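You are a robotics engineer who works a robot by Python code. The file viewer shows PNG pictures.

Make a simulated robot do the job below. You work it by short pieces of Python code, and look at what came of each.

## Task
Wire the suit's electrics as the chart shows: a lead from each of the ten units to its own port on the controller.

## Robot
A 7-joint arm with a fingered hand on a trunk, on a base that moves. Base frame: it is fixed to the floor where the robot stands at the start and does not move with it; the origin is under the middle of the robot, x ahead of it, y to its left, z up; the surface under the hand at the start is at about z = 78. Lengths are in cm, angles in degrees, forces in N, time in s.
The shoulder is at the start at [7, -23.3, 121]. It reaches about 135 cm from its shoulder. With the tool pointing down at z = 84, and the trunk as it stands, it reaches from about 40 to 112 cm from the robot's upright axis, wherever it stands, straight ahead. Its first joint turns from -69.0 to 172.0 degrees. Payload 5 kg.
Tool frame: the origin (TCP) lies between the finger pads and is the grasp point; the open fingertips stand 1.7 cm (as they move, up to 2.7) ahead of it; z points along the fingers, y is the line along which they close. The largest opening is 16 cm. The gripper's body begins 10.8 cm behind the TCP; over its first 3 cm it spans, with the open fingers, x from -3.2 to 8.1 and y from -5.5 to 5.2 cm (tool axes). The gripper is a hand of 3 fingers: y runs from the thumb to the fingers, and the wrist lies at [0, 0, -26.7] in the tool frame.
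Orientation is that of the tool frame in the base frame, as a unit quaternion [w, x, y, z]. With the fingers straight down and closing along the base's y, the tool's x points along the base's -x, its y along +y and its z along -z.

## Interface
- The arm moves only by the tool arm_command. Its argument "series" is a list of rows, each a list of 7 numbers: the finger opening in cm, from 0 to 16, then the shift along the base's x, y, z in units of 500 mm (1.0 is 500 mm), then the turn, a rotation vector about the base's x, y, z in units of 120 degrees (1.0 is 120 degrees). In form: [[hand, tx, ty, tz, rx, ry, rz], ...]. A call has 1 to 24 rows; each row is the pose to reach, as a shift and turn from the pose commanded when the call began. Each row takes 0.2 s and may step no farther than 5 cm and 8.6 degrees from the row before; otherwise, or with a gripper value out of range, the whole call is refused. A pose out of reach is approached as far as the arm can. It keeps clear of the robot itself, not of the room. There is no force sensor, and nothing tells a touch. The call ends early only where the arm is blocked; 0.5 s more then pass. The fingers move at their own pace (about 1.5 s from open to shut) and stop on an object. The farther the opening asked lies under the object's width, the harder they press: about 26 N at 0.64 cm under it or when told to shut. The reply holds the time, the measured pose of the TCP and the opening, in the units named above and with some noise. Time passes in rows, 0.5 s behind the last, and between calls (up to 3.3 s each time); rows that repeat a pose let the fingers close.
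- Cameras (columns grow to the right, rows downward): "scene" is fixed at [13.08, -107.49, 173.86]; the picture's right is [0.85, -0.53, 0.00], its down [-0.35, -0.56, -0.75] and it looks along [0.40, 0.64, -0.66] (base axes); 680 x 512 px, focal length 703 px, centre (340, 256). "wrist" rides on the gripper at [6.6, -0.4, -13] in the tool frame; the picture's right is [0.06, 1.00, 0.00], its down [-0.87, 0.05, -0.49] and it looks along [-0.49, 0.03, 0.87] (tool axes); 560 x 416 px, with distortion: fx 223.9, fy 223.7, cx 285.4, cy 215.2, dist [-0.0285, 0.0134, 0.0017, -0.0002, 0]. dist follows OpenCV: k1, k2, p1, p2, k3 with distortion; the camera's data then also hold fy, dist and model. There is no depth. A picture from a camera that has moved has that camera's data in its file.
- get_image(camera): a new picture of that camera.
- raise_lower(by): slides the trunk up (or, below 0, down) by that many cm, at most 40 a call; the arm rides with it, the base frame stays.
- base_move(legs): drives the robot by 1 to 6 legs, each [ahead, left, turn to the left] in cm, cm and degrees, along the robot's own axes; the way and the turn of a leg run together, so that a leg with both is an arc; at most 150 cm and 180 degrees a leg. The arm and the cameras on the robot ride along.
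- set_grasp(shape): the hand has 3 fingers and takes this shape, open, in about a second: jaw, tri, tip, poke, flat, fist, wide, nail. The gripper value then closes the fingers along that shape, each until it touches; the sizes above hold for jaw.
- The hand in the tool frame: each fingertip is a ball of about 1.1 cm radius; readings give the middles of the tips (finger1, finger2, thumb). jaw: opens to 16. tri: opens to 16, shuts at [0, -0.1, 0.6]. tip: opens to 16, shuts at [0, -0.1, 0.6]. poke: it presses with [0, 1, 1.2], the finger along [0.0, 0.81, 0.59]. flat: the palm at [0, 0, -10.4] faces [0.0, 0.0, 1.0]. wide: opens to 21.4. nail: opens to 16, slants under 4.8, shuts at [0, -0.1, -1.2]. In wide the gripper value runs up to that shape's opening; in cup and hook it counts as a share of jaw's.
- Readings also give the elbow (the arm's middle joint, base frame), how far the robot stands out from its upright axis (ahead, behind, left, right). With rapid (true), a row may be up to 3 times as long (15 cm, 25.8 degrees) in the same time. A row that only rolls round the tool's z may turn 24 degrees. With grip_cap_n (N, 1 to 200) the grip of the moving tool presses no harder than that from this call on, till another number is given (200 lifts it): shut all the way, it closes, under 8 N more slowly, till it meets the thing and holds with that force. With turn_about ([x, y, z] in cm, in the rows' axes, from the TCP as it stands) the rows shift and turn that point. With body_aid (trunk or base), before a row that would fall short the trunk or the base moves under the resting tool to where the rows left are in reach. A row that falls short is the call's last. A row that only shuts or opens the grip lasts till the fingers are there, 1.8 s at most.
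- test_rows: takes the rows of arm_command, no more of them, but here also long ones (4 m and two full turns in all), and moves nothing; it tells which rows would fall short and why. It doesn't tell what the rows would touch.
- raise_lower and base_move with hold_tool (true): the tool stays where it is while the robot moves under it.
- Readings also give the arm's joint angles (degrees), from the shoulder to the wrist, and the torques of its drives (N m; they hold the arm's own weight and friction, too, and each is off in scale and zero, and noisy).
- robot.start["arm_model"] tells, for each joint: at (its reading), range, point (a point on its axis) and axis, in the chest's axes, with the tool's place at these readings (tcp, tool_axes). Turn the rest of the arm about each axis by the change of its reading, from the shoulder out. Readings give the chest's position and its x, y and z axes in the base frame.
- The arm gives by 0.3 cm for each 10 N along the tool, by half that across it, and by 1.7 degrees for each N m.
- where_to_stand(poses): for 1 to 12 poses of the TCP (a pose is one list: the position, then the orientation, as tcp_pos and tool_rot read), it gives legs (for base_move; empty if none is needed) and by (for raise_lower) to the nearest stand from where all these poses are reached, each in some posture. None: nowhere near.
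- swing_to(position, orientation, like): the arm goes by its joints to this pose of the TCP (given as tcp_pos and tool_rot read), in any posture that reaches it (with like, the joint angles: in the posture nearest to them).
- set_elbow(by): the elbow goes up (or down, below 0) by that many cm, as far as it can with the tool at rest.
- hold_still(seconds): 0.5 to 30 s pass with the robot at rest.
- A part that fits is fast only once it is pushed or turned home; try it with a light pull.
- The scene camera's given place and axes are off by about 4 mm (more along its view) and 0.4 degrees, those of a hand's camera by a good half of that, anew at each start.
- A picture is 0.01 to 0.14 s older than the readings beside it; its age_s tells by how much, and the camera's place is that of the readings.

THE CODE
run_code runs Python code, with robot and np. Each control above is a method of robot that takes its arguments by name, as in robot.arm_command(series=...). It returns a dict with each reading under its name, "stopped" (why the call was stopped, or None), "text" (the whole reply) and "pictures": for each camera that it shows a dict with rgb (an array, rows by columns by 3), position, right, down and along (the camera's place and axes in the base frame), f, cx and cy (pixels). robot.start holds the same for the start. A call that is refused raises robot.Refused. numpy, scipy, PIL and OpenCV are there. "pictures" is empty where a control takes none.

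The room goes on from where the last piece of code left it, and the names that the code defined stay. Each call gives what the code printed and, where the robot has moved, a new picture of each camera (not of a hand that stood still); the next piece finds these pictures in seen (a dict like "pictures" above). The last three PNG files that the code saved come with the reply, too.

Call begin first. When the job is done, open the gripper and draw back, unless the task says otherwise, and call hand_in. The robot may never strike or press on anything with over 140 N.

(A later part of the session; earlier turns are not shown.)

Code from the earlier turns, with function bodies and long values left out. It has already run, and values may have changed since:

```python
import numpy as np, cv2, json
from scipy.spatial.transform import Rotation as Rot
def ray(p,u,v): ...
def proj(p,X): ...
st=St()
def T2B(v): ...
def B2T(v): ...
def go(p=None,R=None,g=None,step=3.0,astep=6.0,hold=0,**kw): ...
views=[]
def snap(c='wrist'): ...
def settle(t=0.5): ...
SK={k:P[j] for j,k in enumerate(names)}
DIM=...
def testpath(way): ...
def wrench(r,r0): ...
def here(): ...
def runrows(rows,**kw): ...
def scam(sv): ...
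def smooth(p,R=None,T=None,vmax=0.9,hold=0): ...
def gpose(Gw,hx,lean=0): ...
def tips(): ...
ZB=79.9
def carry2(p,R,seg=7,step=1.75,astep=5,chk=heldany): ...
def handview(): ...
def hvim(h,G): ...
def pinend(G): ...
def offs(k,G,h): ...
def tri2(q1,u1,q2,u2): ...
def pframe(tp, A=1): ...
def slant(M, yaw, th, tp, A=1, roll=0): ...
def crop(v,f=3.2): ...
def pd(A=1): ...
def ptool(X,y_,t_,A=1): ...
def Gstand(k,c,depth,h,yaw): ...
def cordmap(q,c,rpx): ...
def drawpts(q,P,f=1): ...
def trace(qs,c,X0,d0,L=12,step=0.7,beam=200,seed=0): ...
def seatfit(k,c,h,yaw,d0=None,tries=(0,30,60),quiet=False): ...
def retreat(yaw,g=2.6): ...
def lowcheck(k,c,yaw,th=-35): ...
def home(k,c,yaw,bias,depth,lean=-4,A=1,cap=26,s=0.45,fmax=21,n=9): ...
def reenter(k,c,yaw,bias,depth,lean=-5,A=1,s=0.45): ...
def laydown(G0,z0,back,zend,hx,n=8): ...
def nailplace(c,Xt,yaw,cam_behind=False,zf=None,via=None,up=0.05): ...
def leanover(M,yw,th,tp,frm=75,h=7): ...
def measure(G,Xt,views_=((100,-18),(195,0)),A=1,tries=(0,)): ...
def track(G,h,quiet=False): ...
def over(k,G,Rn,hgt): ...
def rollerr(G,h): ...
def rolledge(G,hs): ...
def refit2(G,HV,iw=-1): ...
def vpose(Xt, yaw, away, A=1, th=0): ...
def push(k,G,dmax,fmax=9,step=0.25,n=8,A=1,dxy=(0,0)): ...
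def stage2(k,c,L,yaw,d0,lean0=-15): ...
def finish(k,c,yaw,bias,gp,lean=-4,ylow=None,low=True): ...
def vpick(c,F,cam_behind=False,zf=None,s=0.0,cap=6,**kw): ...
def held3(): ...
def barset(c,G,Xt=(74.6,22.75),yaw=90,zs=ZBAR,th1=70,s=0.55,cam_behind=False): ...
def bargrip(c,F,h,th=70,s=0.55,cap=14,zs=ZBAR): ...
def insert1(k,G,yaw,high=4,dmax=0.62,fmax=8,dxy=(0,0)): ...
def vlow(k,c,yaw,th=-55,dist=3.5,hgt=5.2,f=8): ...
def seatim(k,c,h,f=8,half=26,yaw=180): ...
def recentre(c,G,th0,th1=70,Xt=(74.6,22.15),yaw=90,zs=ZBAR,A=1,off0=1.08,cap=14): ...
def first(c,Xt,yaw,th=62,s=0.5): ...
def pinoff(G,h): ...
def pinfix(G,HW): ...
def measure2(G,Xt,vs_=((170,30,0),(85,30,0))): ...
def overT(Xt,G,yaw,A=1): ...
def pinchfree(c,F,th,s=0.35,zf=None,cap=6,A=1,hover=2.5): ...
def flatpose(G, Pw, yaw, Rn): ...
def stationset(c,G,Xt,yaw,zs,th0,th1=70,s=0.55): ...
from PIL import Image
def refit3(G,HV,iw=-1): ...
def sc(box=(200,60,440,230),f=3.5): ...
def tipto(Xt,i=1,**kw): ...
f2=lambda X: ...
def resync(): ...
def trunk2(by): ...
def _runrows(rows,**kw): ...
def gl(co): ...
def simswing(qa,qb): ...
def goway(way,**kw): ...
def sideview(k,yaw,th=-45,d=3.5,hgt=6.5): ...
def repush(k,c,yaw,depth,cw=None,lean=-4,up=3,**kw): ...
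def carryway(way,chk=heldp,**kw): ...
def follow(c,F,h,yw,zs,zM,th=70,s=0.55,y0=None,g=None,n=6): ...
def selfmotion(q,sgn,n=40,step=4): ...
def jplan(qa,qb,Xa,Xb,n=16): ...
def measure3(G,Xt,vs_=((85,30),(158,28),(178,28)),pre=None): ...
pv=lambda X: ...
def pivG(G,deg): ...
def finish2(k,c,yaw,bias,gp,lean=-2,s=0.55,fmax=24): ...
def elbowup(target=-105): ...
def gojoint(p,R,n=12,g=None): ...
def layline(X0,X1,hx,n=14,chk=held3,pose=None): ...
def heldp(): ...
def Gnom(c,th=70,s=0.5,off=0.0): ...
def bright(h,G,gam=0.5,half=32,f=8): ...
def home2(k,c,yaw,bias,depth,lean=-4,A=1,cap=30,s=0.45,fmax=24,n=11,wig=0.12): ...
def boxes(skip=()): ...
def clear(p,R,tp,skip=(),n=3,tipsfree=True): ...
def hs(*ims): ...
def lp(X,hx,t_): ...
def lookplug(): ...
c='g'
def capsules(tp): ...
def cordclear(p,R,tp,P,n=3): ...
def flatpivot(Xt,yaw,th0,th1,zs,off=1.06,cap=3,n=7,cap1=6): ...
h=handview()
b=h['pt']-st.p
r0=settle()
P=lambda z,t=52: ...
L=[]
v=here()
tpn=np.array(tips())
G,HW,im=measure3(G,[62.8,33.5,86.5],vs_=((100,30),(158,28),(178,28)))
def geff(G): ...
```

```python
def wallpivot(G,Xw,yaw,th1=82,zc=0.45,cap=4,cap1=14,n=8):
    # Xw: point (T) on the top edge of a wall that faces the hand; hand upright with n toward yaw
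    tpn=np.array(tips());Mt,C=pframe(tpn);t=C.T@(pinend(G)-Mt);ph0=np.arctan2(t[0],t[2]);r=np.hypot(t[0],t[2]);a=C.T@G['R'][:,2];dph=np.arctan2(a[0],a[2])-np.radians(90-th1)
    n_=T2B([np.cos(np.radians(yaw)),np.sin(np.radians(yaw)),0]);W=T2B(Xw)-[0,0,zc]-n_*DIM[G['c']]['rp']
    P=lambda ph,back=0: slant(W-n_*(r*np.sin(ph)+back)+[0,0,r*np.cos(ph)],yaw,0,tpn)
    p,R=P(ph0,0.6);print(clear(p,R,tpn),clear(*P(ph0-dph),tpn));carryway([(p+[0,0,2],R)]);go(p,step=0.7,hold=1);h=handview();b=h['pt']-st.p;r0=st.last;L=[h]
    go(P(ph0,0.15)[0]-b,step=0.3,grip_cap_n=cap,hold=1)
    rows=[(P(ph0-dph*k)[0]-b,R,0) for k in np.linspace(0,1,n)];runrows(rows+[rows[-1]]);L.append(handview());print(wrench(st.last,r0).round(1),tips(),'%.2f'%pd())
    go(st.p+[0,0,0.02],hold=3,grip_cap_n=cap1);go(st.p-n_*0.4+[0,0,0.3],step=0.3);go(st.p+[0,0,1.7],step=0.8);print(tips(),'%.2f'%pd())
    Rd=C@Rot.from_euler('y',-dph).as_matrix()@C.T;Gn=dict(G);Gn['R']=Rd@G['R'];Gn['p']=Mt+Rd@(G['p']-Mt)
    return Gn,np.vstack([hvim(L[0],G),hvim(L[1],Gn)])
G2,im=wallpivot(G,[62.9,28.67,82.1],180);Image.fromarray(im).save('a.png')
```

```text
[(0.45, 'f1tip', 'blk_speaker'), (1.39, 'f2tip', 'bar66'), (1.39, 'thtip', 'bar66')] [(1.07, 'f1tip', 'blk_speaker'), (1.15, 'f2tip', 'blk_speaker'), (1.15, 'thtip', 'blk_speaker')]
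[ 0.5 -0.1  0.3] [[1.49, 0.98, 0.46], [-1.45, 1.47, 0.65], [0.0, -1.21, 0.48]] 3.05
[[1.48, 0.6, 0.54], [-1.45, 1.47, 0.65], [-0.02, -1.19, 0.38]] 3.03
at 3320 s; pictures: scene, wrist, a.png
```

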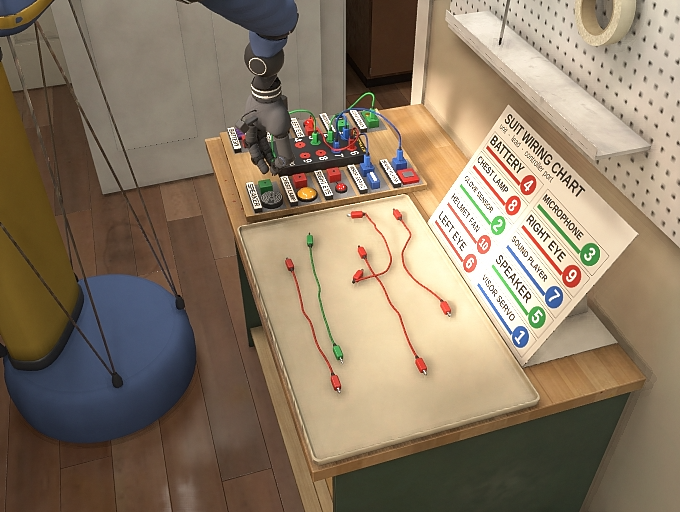

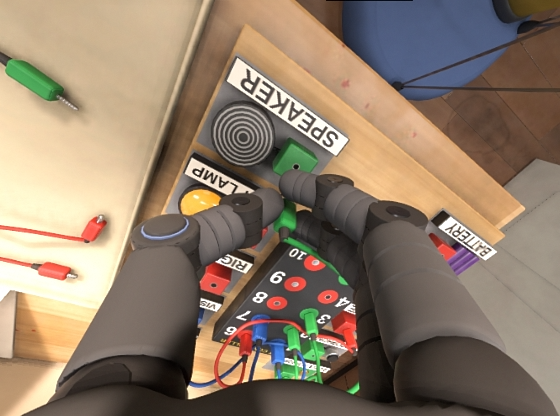

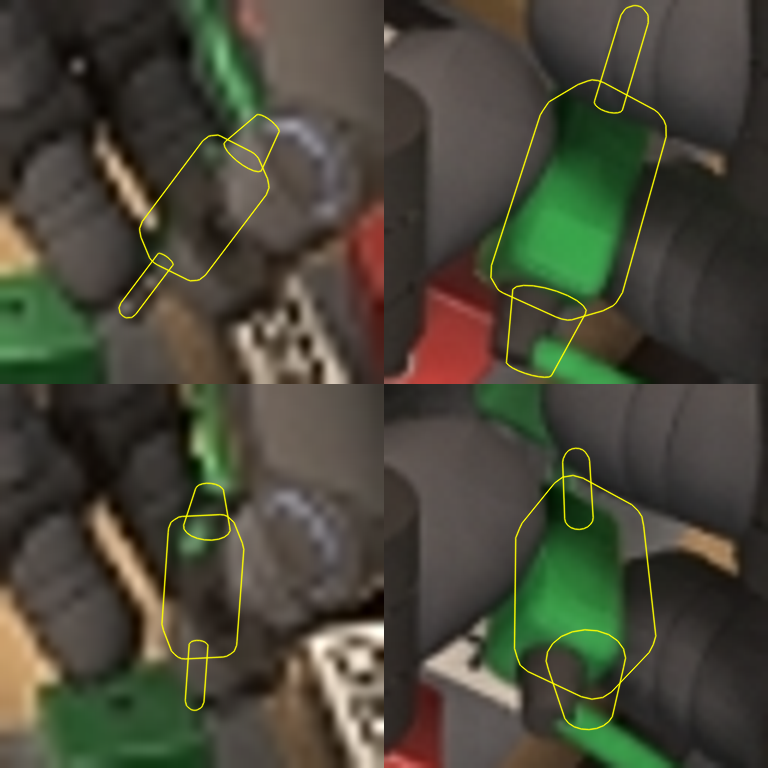

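```python
G=Gnom(c,72,0.0)
G,HW,im=measure3(G,[62.3,34.5,86.0],vs_=((178,28),(158,28),(100,30)))
print(geff(G));Image.fromarray(np.vstack([im,np.hstack([cv2.resize(h_['s']['rgb'][int(u[1])-16:int(u[1])+16,int(u[0])-16:int(u[0])+16],(384,384),interpolation=cv2.INTER_CUBIC) for h_ in HW for u in [proj(h_['s'],G['p'])]]+[cv2.resize(crop(HW[-1]['v']),(384,384))])])).save('a.png')
```

```text
[[1.5, 0.63, 0.36], [-1.45, 1.47, 0.65], [0.03, -1.2, 0.42]]
[[1.5, 0.63, 0.36], [-1.45, 1.47, 0.65], [0.03, -1.2, 0.42]]
[[1.45, 0.5, 0.42], [-1.45, 1.47, 0.65], [-0.06, -1.13, 0.54]]
c [-0.91  0.18  0.5 ] ax [0.27 0.02 0.96] phi 16 x [ 0.45 -0.88 -0.11] tip [-0.23  0.23  2.91] n [12, 18, 63, 32] mad 0.11
c [-0.91  0.18  0.51] ax [0.27 0.03 0.96] phi 16 x [ 0.46 -0.88 -0.11] tip [-0.23  0.24  2.91] n [11, 17, 64, 32] mad 0.12
pin offsets [(np.float64(0.07), 59), (np.float64(0.06), 81), (np.float64(0.1), 66)]
pinfix c [-0.97  0.21  0.52] ax [0.26 0.03 0.97] phi 15 x [ 0.46 -0.88 -0.09] tip [-0.33  0.28  2.94] n [11, 17, 64, 32] mad 0.12
th_eff 76 yaw -3 s -0.12 off -0.15
at 3327 s; pictures: scene, wrist, a.png
```

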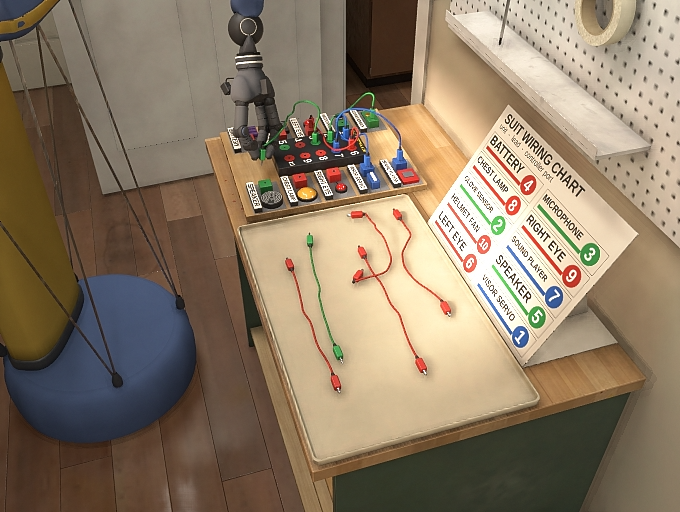

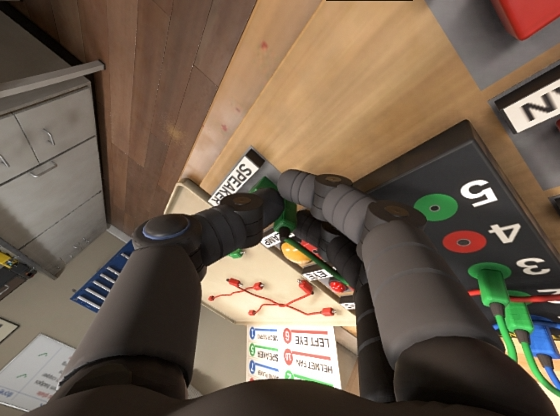

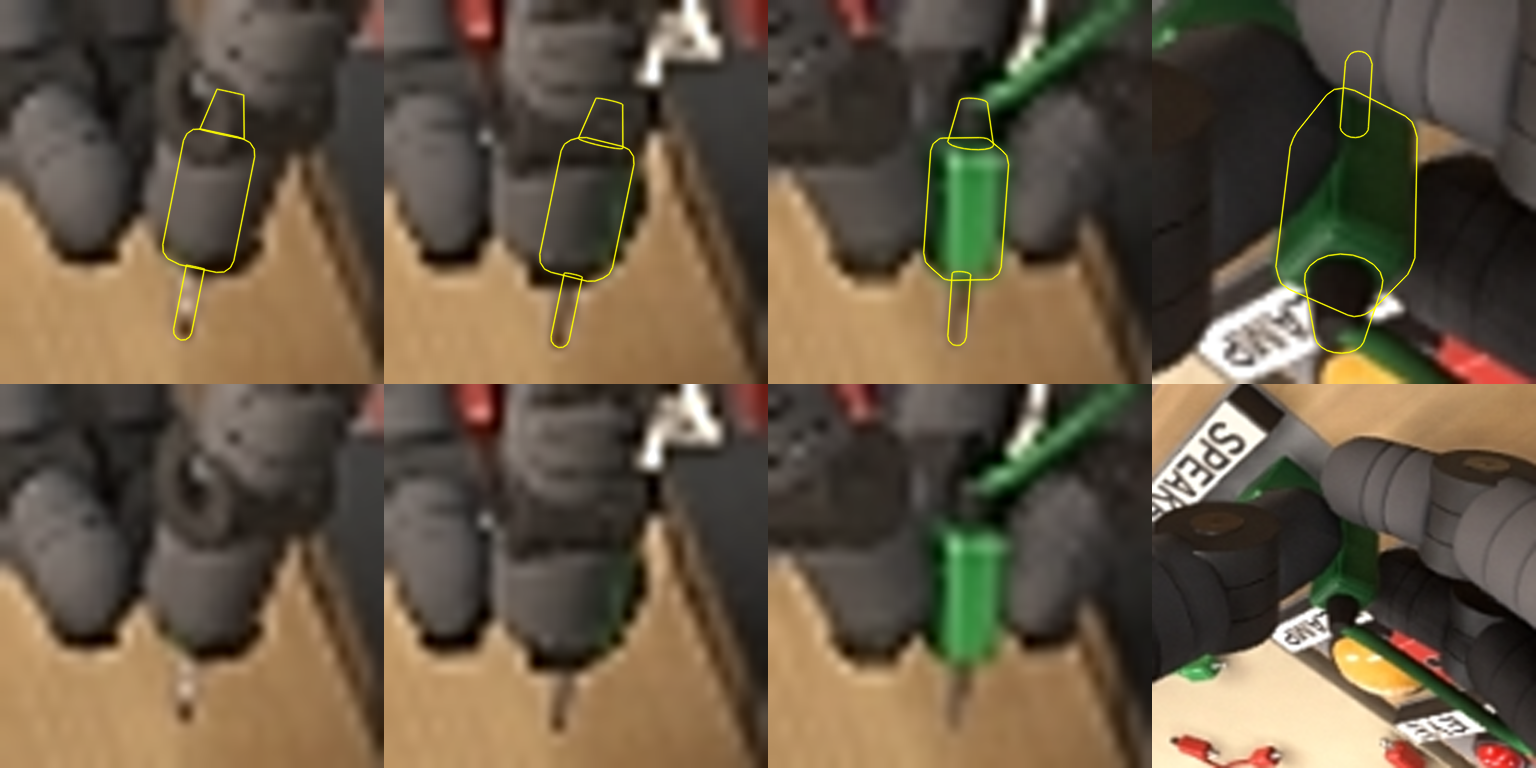

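```python
k='mic';yaw=140
p,R=over(k,G,ptool([0,0,0],yaw,0)[1],-0.85);print(clear(p,R,np.array(tips()),skip=(k,)))
carryway([overT([64,38,88],G,120),overT([68,46,91.5],G,yaw),overT([77,52,92.5],G,yaw),overT([84.5,52,91],G,yaw),overT([85.7,49.5,87],G,yaw)])
h=handview();Image.fromarray(hs(hvim(h,G),sc((280,50,430,180),4))).save('a.png');print(tips(),pd())
```

```text
[(0.53, 'thtip', 'blk_mic'), (0.58, 'f1tip', 'blk_mic'), (0.7, 'f2tip', 'blk_mic')]
[[1.42, 0.55, 0.39], [-1.4, 1.58, 0.74], [-0.06, -1.13, 0.54]] 3.029801973726996
at 3337 s; pictures: scene, wrist, a.png
```

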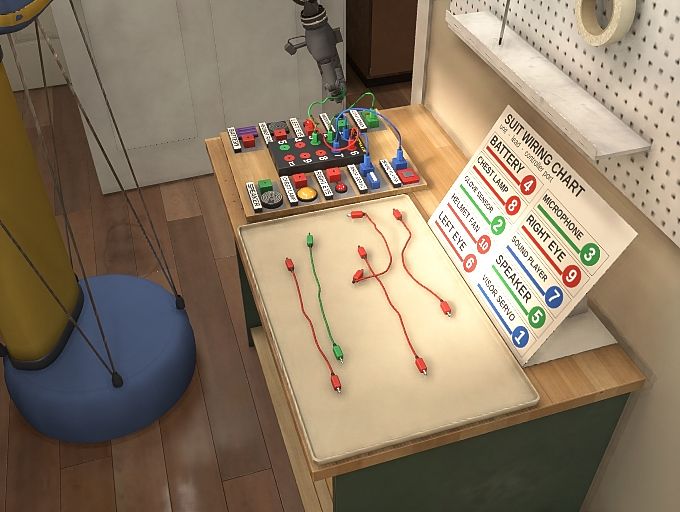

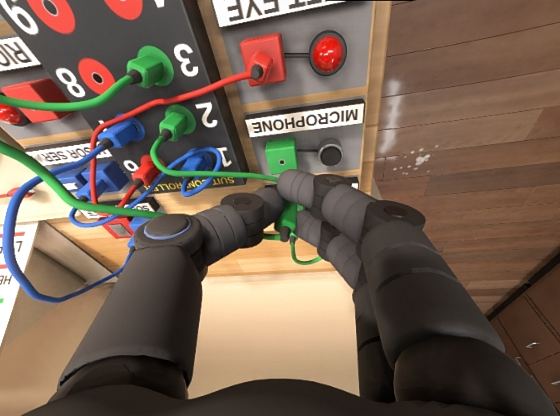

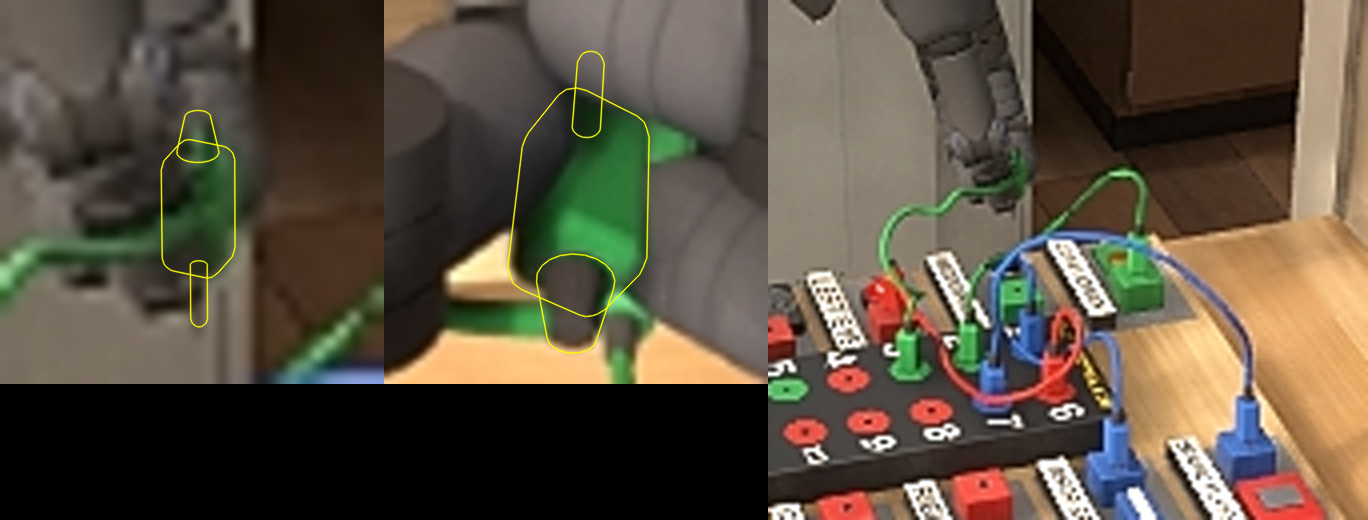

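```python
sv=scam(snap('scene'))
P=trace([h['q'],sv],'g',SK['2']+[0,0,3.4],T2B([0.2,0.1,1]),L=14)
print(B2T(P).round(1)[::2])
Image.fromarray(hs(drawpts(h['q'],P,2)[100:600,200:800],drawpts(sv,P,5)[350:850,1450:2050])).save('a.png')
for yw in (110,140,170):
    p,R=over(k,G,ptool([0,0,0],yw,0)[1],-0.85);print(yw,cordclear(p,R,tips(),P))
```

```text
[[80.3 41.1 85.7]
 [80.7 41.  87. ]
 [81.5 41.4 88.1]
 [82.3 42.5 88.2]
 [82.8 43.7 87.6]
 [83.3 44.8 86.9]
 [83.9 45.9 86.3]
 [84.6 47.  85.8]
 [85.3 47.9 85.1]
 [85.9 48.6 84. ]
 [85.9 49.  82.7]]
110 [(0.03, 'f2tip', 19, 0.4), (0.3, 'thj', 13, -0.5), (0.45, 'thmid', 13, -0.5)]
140 [(-0.98, 'thmid', 12, -0.1), (-0.77, 'thj', 13, -0.5), (-0.52, 'thtip', 13, -0.5)]
170 [(0.08, 'thj', 13, -0.5), (0.1, 'f2tip', 19, 0.4), (0.19, 'thtip', 15, -0.8)]
at 3337 s; pictures: a.png
```

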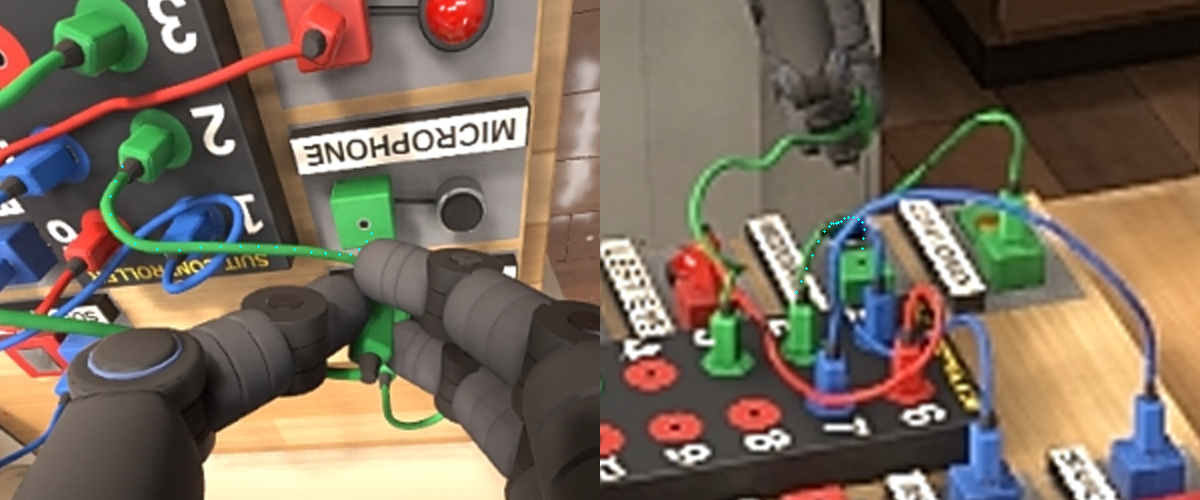

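```python
im=cv2.resize(sv['rgb'],None,fx=8,fy=8,interpolation=cv2.INTER_CUBIC)
for u in ((200,173),(240,175),(275,179),(305,187),(272,238)):
    o,d=ray(h['q'],*u)
    for z in np.arange(84,93,1.):
        X=o+d*(z-o[2])/d[2];w=proj(sv,X);cv2.circle(im,(int((w[0]+.5)*8),int((w[1]+.5)*8)),2 if z!=88 else 4,(255,255,0),-1)
    X=o+d*(88-o[2])/d[2];print(u,B2T(X).round(1))
Image.fromarray(im[70*8:150*8,300*8:390*8]).save('a.png')
```

```text
(200, 173) [82.5 43.9 88. ]
(240, 175) [83.  46.6 88. ]
(275, 179) [83.6 49.  88. ]
(305, 187) [84.5 50.9 88. ]
(272, 238) [89.8 47.5 88. ]
at 3337 s; pictures: a.png
```

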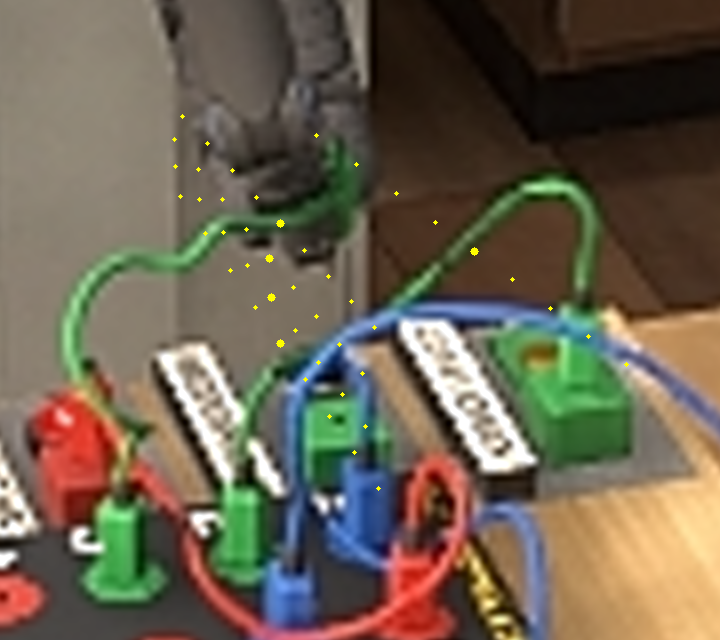

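```python
yaw=150
p,R=overT([83.4,50.2,82.6],G,yaw);print(clear(p,R,np.array(tips())),cordclear(p,R,tips(),P[:17]))
carryway([overT([83.4,50.2,87],G,yaw),overT([83.4,50.2,82.6],G,yaw)],step=1.0);h1=handview();s1=sc((300,70,390,150),6)
carryway([overT([85.7,48.69,82.6],G,yaw)],step=0.5);h=handview();s2=sc((300,70,390,150),6)
print(offs(k,G,h),tips())
Image.fromarray(np.vstack([hs(h1['v']['rgb'][:400],s1[:400]),hs(h['v']['rgb'][:400],s2[:400])])).save('a.png');Image.fromarray(hvim(h,G)).save('b.png')
```

```text
[(1.75, 'f1tip', 'plug_leye'), (2.28, 'f1tip', 'rel_leye'), (2.4, 'f1tip', 'blk_leye')] [(0.97, 'thj', 12, 0.6), (1.12, 'thmid', 12, 0.6), (1.22, 'thtip', 12, 0.6)]
(array([0.004, 0.017, 0.361]), array([ 0.002, -0.001, -1.   ])) [[1.42, 0.55, 0.39], [-1.4, 1.58, 0.74], [-0.06, -1.13, 0.54]]
at 3342 s; pictures: scene, wrist, a.png, b.png
```

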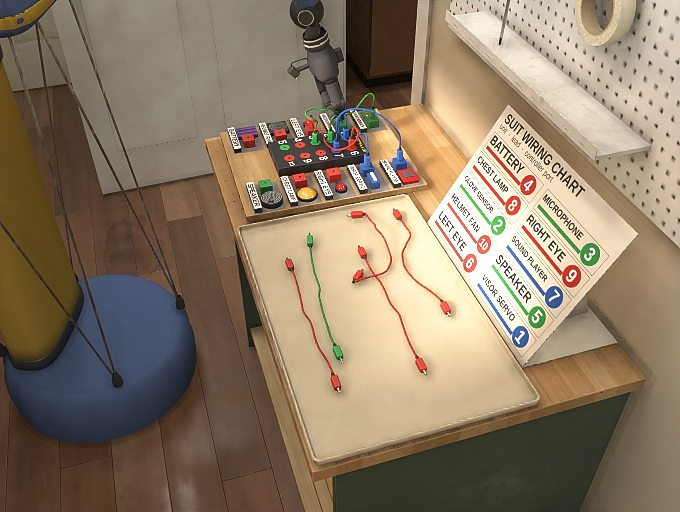

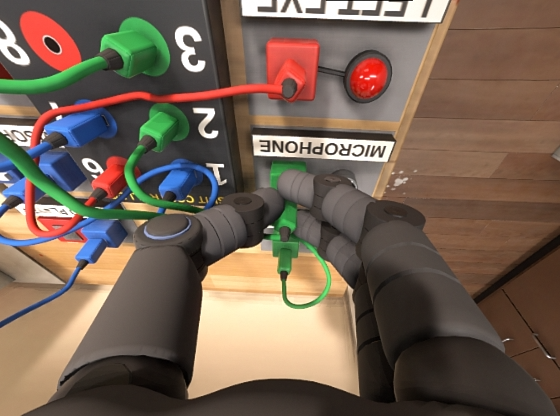

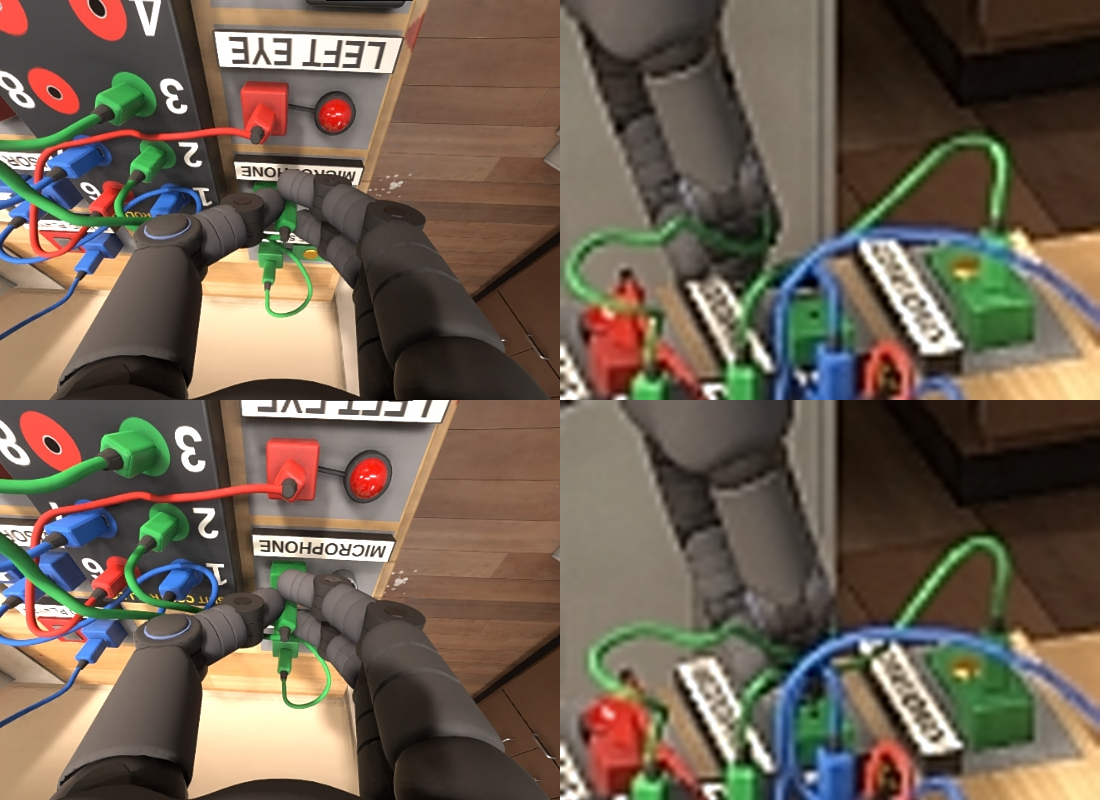

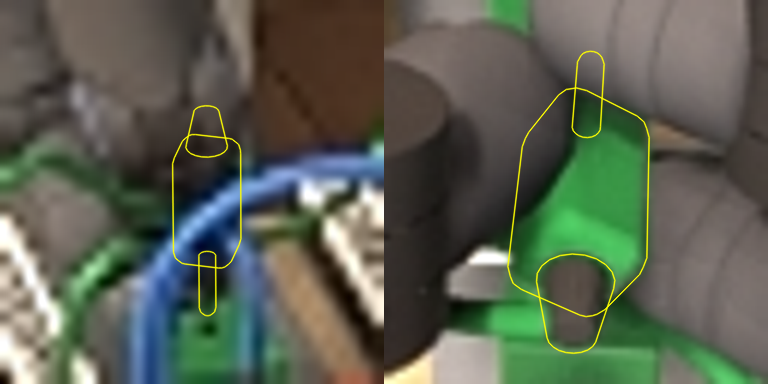

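```python
L,z0=push(k,G,0.85,fmax=8,step=0.2)
Image.fromarray(np.vstack([hvim(L[0],G),hvim(L[-1],G)])).save('a.png')
```

```text
cmd 0.15 depth 0.10 xy [ 0.02 -0.  ] F [-0.1  1.3  0.4] pd 3.05
cmd 0.35 depth 0.24 xy [0.   0.08] F [ 0.2 -1.   1. ] pd 3.05
cmd 0.55 depth 0.42 xy [0.06 0.02] F [-0.3 -0.5  3.7] pd 3.04
cmd 0.75 depth 0.60 xy [0.04 0.05] F [-0.3 -1.4  4.2] pd 3.04
cmd 0.95 depth 0.75 xy [0.04 0.01] F [-0.1 -1.6  4.2] pd 3.04
cmd 1.15 depth 0.82 xy [0.04 0.02] F [-0.9 -0.9  7.2] pd 3.04
at 3350 s; pictures: scene, wrist, a.png
```

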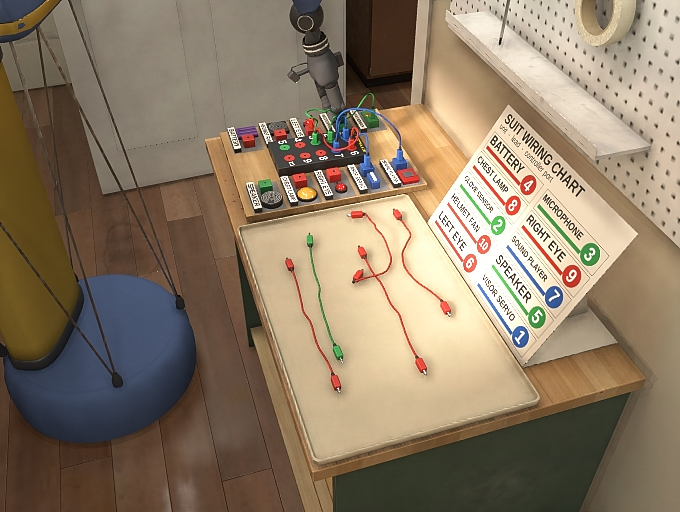

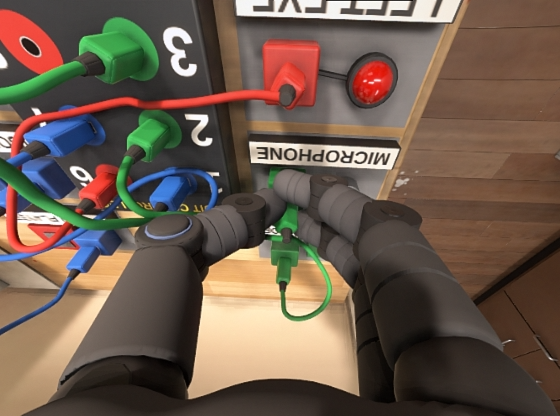

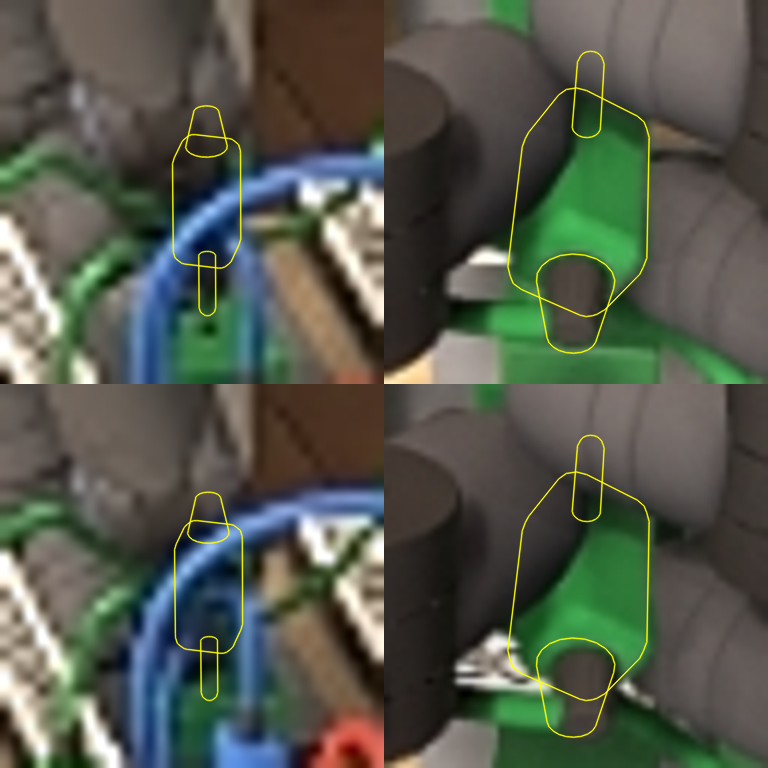

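```python
bias,gp,dy,im=stage2(k,c,L,yaw,0.75);print(gp,dy)
Image.fromarray(hs(im,crop(views[-2]),sc((315,95,375,145),8))).save('a.png')
```

```text
gap 0.78 roll 1 n [52] mad 0.28 sc 25
0.7840548783997434 0.5977440690018057
at 3352 s; pictures: scene, wrist, a.png
```

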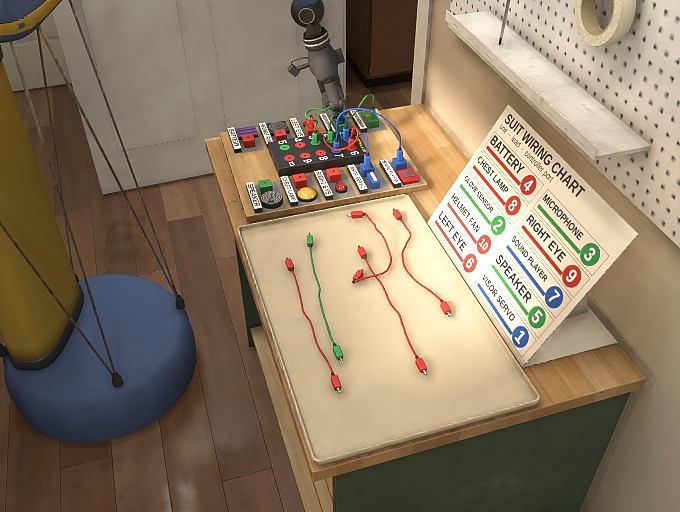

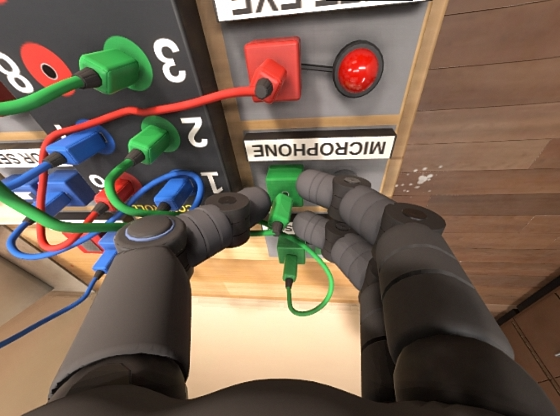

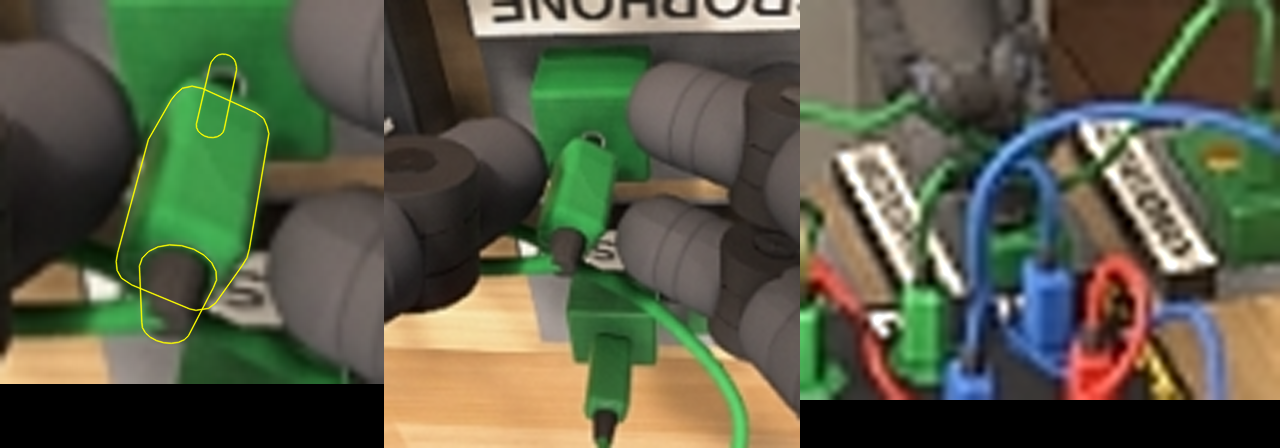

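```python
im=finish2(k,c,yaw,bias,gp,s=0.55)
go(st.p+[0,0,2]);h=sideview(k,175,th=-42,d=3,hgt=7.5);im2=seatim(k,c,h)
Image.fromarray(im).save('b.png');Image.fromarray(im2).save('a.png')
```

```text
[[1.53, -0.17, 0.27], [-1.54, 1.3, 0.6], [0.0, -1.3, 0.3]] 3.04 grip F [ 1. -1.  0.]
0.3/0.11/5N(-2,-1) 0.6/0.28/8N(-1,-1) 0.9/0.38/11N(-3,-1) 1.2/0.64/12N(-3,-2) 1.5/0.89/15N(-4,-3) 1.8/1.05/18N(-3,-2) 2.1/1.15/17N(-7,-4) 2.4/1.34/22N(-5,-3) 2.7/1.38/30N(-6,-5) pd 2.86
gap 0.04 roll -43 n [50] mad 0.15 sc 32
at 3383 s; pictures: scene, wrist, b.png, a.png
```

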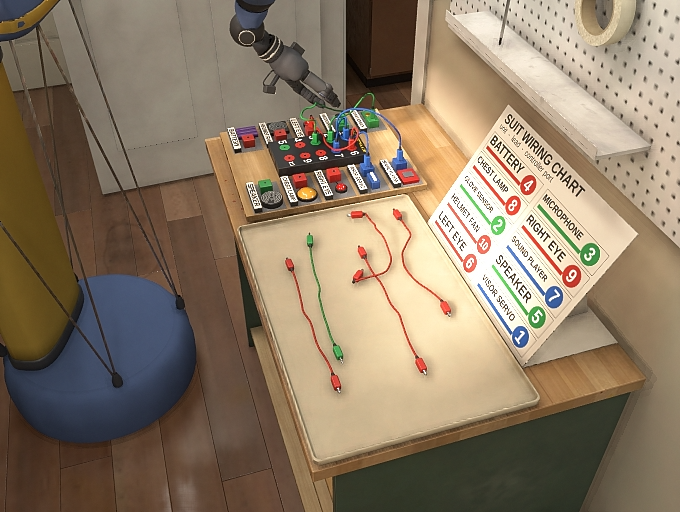

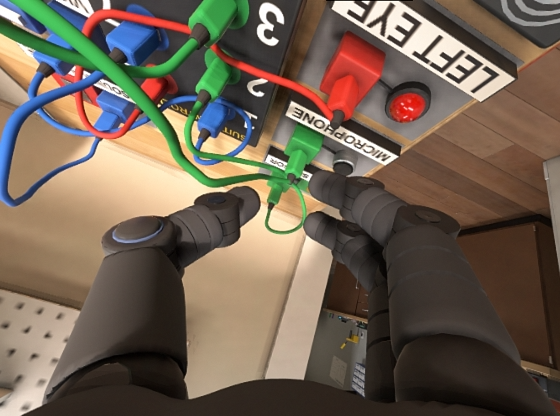

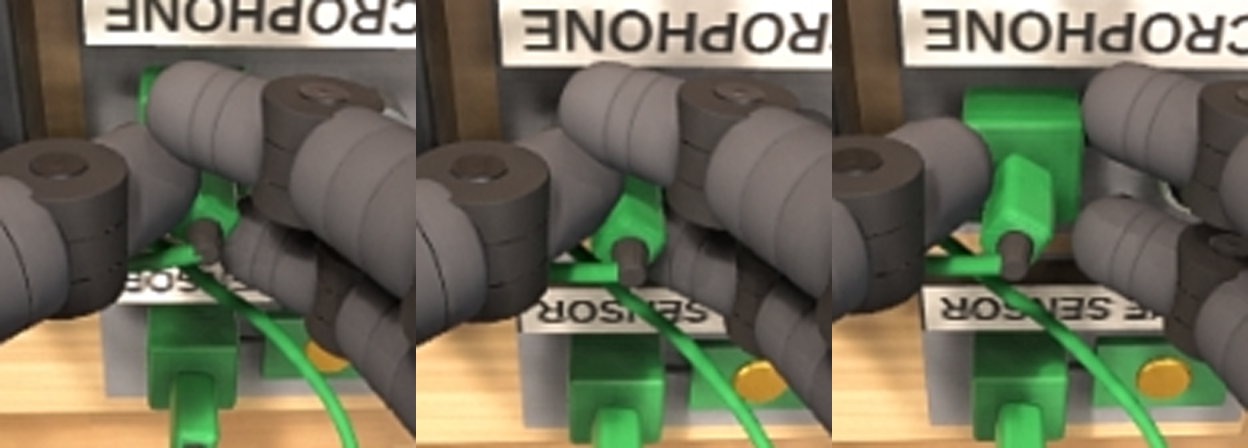

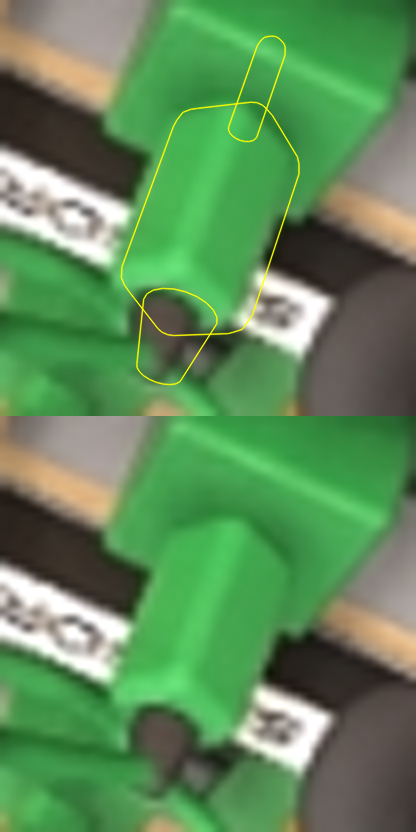

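```python
def totray(X=(68,10,100),hx=90):
    go(st.p+[0,0,5]);T=B2T(st.p)
    goway([gpose(T2B([min(T[0],76),T[1],101]),150),gpose(T2B([70,25,101]),115),gpose(T2B(X),hx)])
totray((63,2,97))
c='r';G=first(c,[61.3,3.65],90)
```

```text
c [61.287  3.62  79.165] yaw 92.5 pitch -0.3 roll -0.3 n [120] mad 0.06
c [61.208  3.556 79.141] yaw 91.7 pitch -1.0 roll -0.2 n [95] mad 0.10
F [0.6 0.7 9. ] h [3.22 1.03 1.16] [[1.42, 1.17, 0.44], [-1.51, 1.57, 0.77], [0.04, -1.23, 0.28]] 3.24
[[1.42, 1.17, 0.44], [-1.56, 1.39, 0.6], [-0.05, -1.48, 0.47]] 3.25
at 3408 s; pictures: scene, wrist, b.png
```

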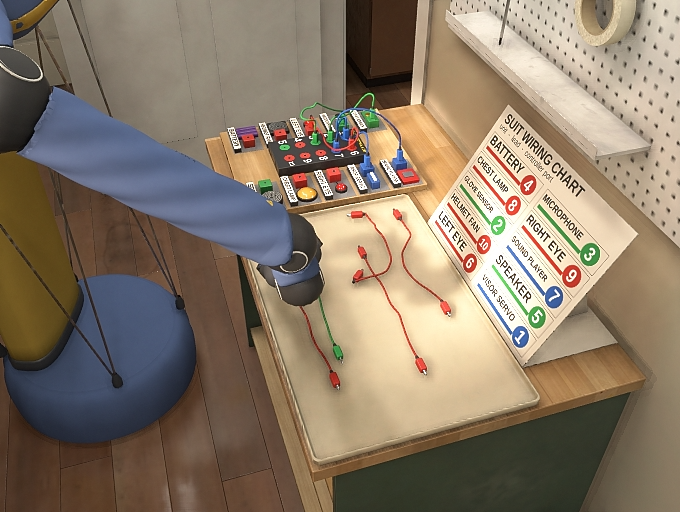

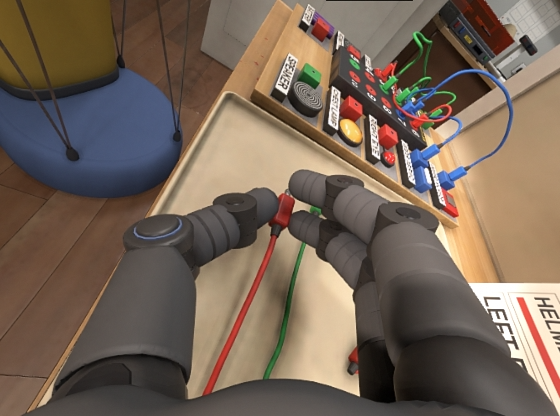

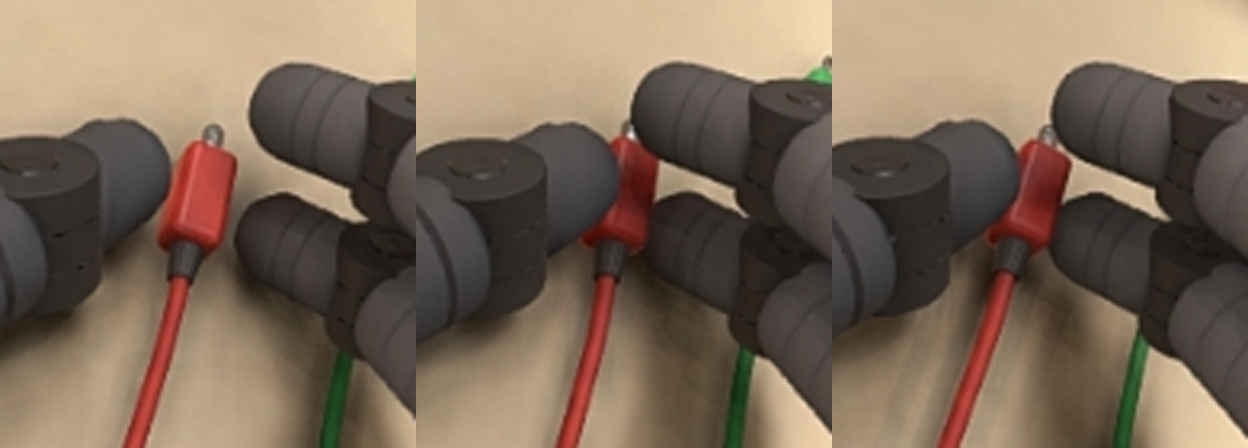

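```python
tpn=np.array(tips())
carryway([slant(T2B([62,13,87]),90,62,tpn),slant(T2B([70,20,88]),90,62,tpn),slant(T2B([74.6,22.15,86]),90,62,tpn)])
G,im=recentre(c,G,62);Image.fromarray(im).save('a.png')
```

```text
F [0.1 1.1 1.5] tips h [2.98 0.61 0.57] 3.18
c [74.625 22.882 81.736] yaw 91.8 pitch 0.3 roll 1.0 n [35] mad 0.10
c [-0.54  0.08  1.14] ax [0.34 0.1  0.94] phi 20 x [ 0.47 -0.88 -0.07] tip [0.14 0.29 3.03] n [35] mad 0.10
[[1.56, 0.91, 0.49], [-1.5, 1.35, 0.56], [-0.08, -1.35, 0.47]] 3.05
at 3421 s; pictures: scene, wrist, a.png
```

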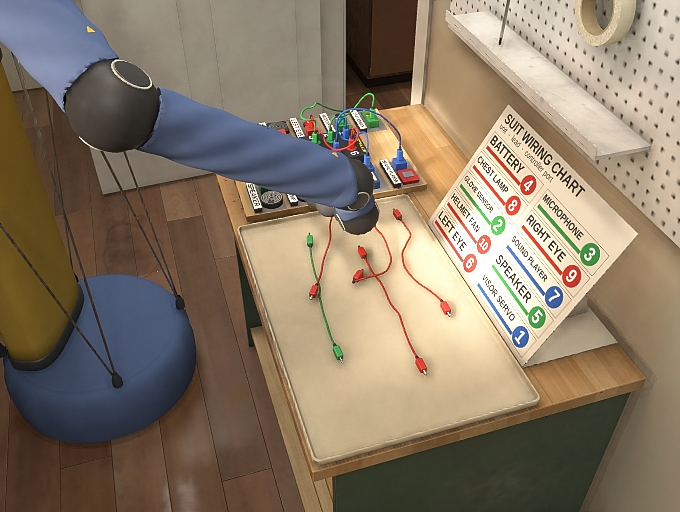

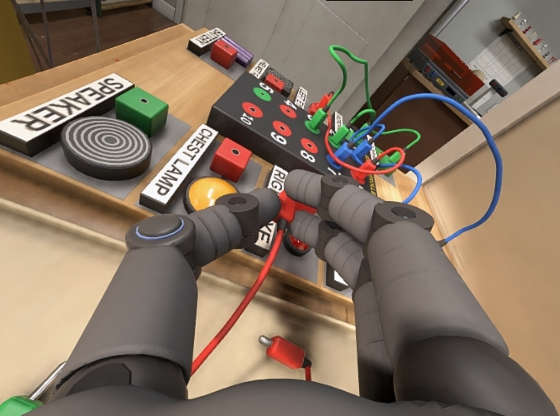

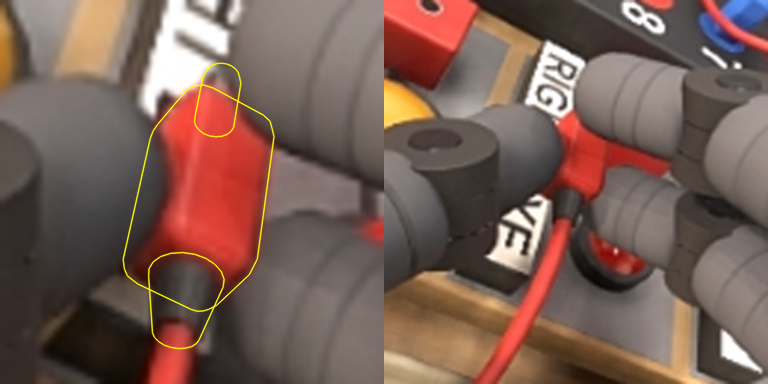

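```python
carryway([ptool([74,14,87],90,30)]);G=Gnom(c)
G,HW,im=measure3(G,[73,10.5,84.8]);print(geff(G));Image.fromarray(im).save('a.png')
```

```text
[[1.44, 0.76, 0.45], [-1.53, 1.26, 0.69], [-0.03, -1.37, 0.53]]
[[1.44, 0.76, 0.45], [-1.53, 1.26, 0.69], [-0.03, -1.37, 0.53]]
[[1.48, 0.93, 0.37], [-1.53, 1.26, 0.69], [-0.03, -1.37, 0.53]]
c [-0.49  0.18  1.25] ax [0.38 0.17 0.91] phi 22 x [ 0.5  -0.87 -0.05] tip [0.27 0.52 3.09] n [54, 36, 40, 21] mad 0.07
c [-0.5   0.18  1.25] ax [0.38 0.17 0.91] phi 23 x [ 0.5  -0.87 -0.05] tip [0.27 0.52 3.09] n [55, 36, 40, 21] mad 0.08
pin offsets [(np.float64(-0.13), 114), (np.float64(-0.04), 118), (np.float64(-0.03), 130)]
pinfix c [-0.43  0.13  1.23] ax [0.39 0.15 0.91] phi 24 x [ 0.49 -0.87 -0.06] tip [0.37 0.44 3.06] n [55, 36, 40, 21] mad 0.08
th_eff 65 yaw -1 s 0.73 off 0.10
at 3435 s; pictures: scene, wrist, a.png
```

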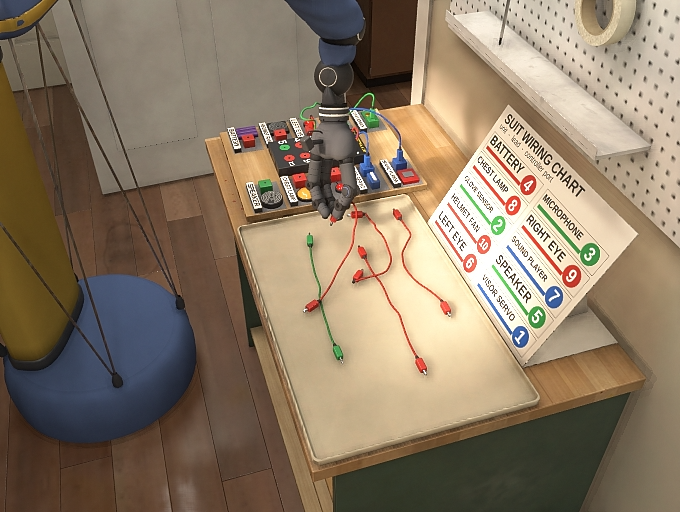

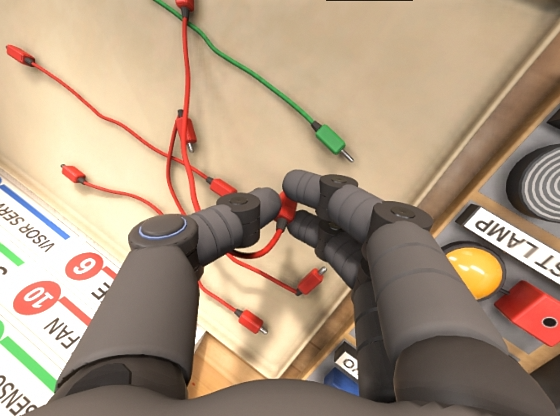

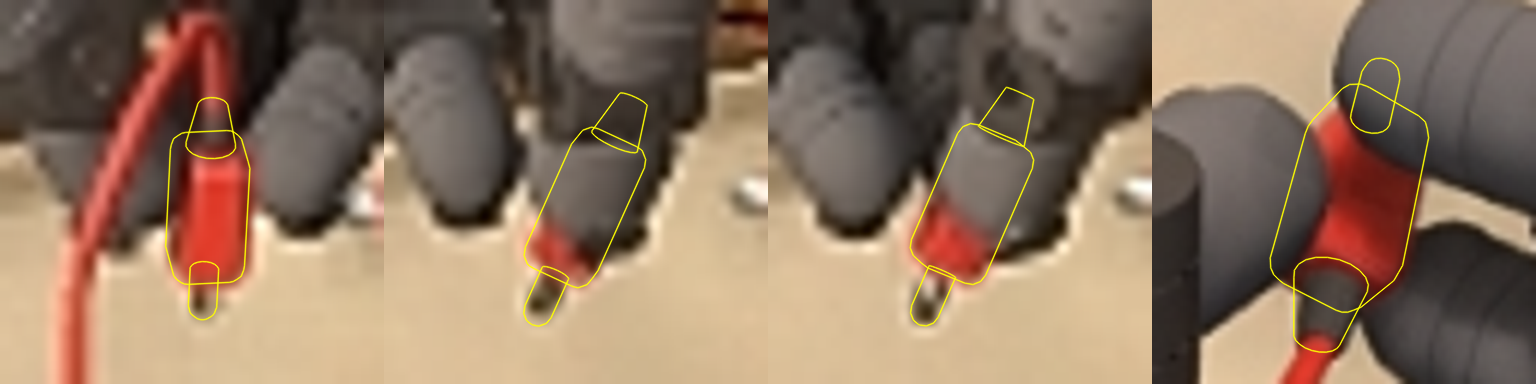

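```python
GA=G
carryway([ptool([68,4,94],100,5),ptool([65,-2,102],70,5)])
smooth(*ptool([64.5,-2.5,107.5],70,5),hold=3)
smooth(*ptool([63,2,110],70,5),hold=5);print(tips())
h=handview();sv=scam(snap('scene'))
```

```text
[[1.48, 0.93, 0.37], [-1.53, 1.26, 0.69], [-0.03, -1.37, 0.53]]
at 3448 s; pictures: scene, wrist
```

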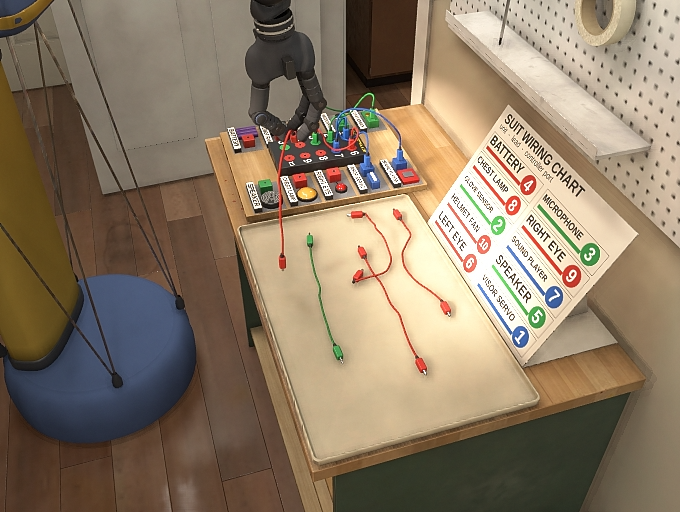

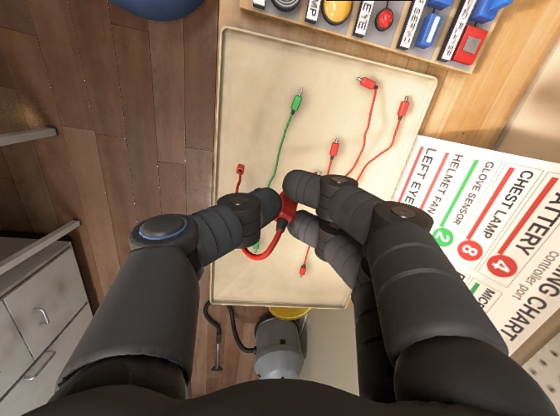

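```python
X,e=tri2(sv,(282.3,262),h['q'],(240.3,170));dB=B2T(X)-[63,2,110];print(B2T(X),e,dB)
tgt=np.array([57.2,39.0,ZB+2.3+2.5])-dB;print(tgt,testpath([ptool(tgt,70,5)]))
smooth(*ptool([tgt[0],20,111],70,5),vmax=1.2);smooth(*ptool([tgt[0],tgt[1],110],70,5),vmax=1.1);smooth(*ptool(tgt,70,5),hold=6)
h,sv=lookplug()
```

```text
[58.84  -2.423 85.641] 0.04259471779736489 [ -4.16   -4.423 -24.359]
[ 61.36   43.423 109.059] True
at 3467 s; pictures: scene, wrist, a.png
```

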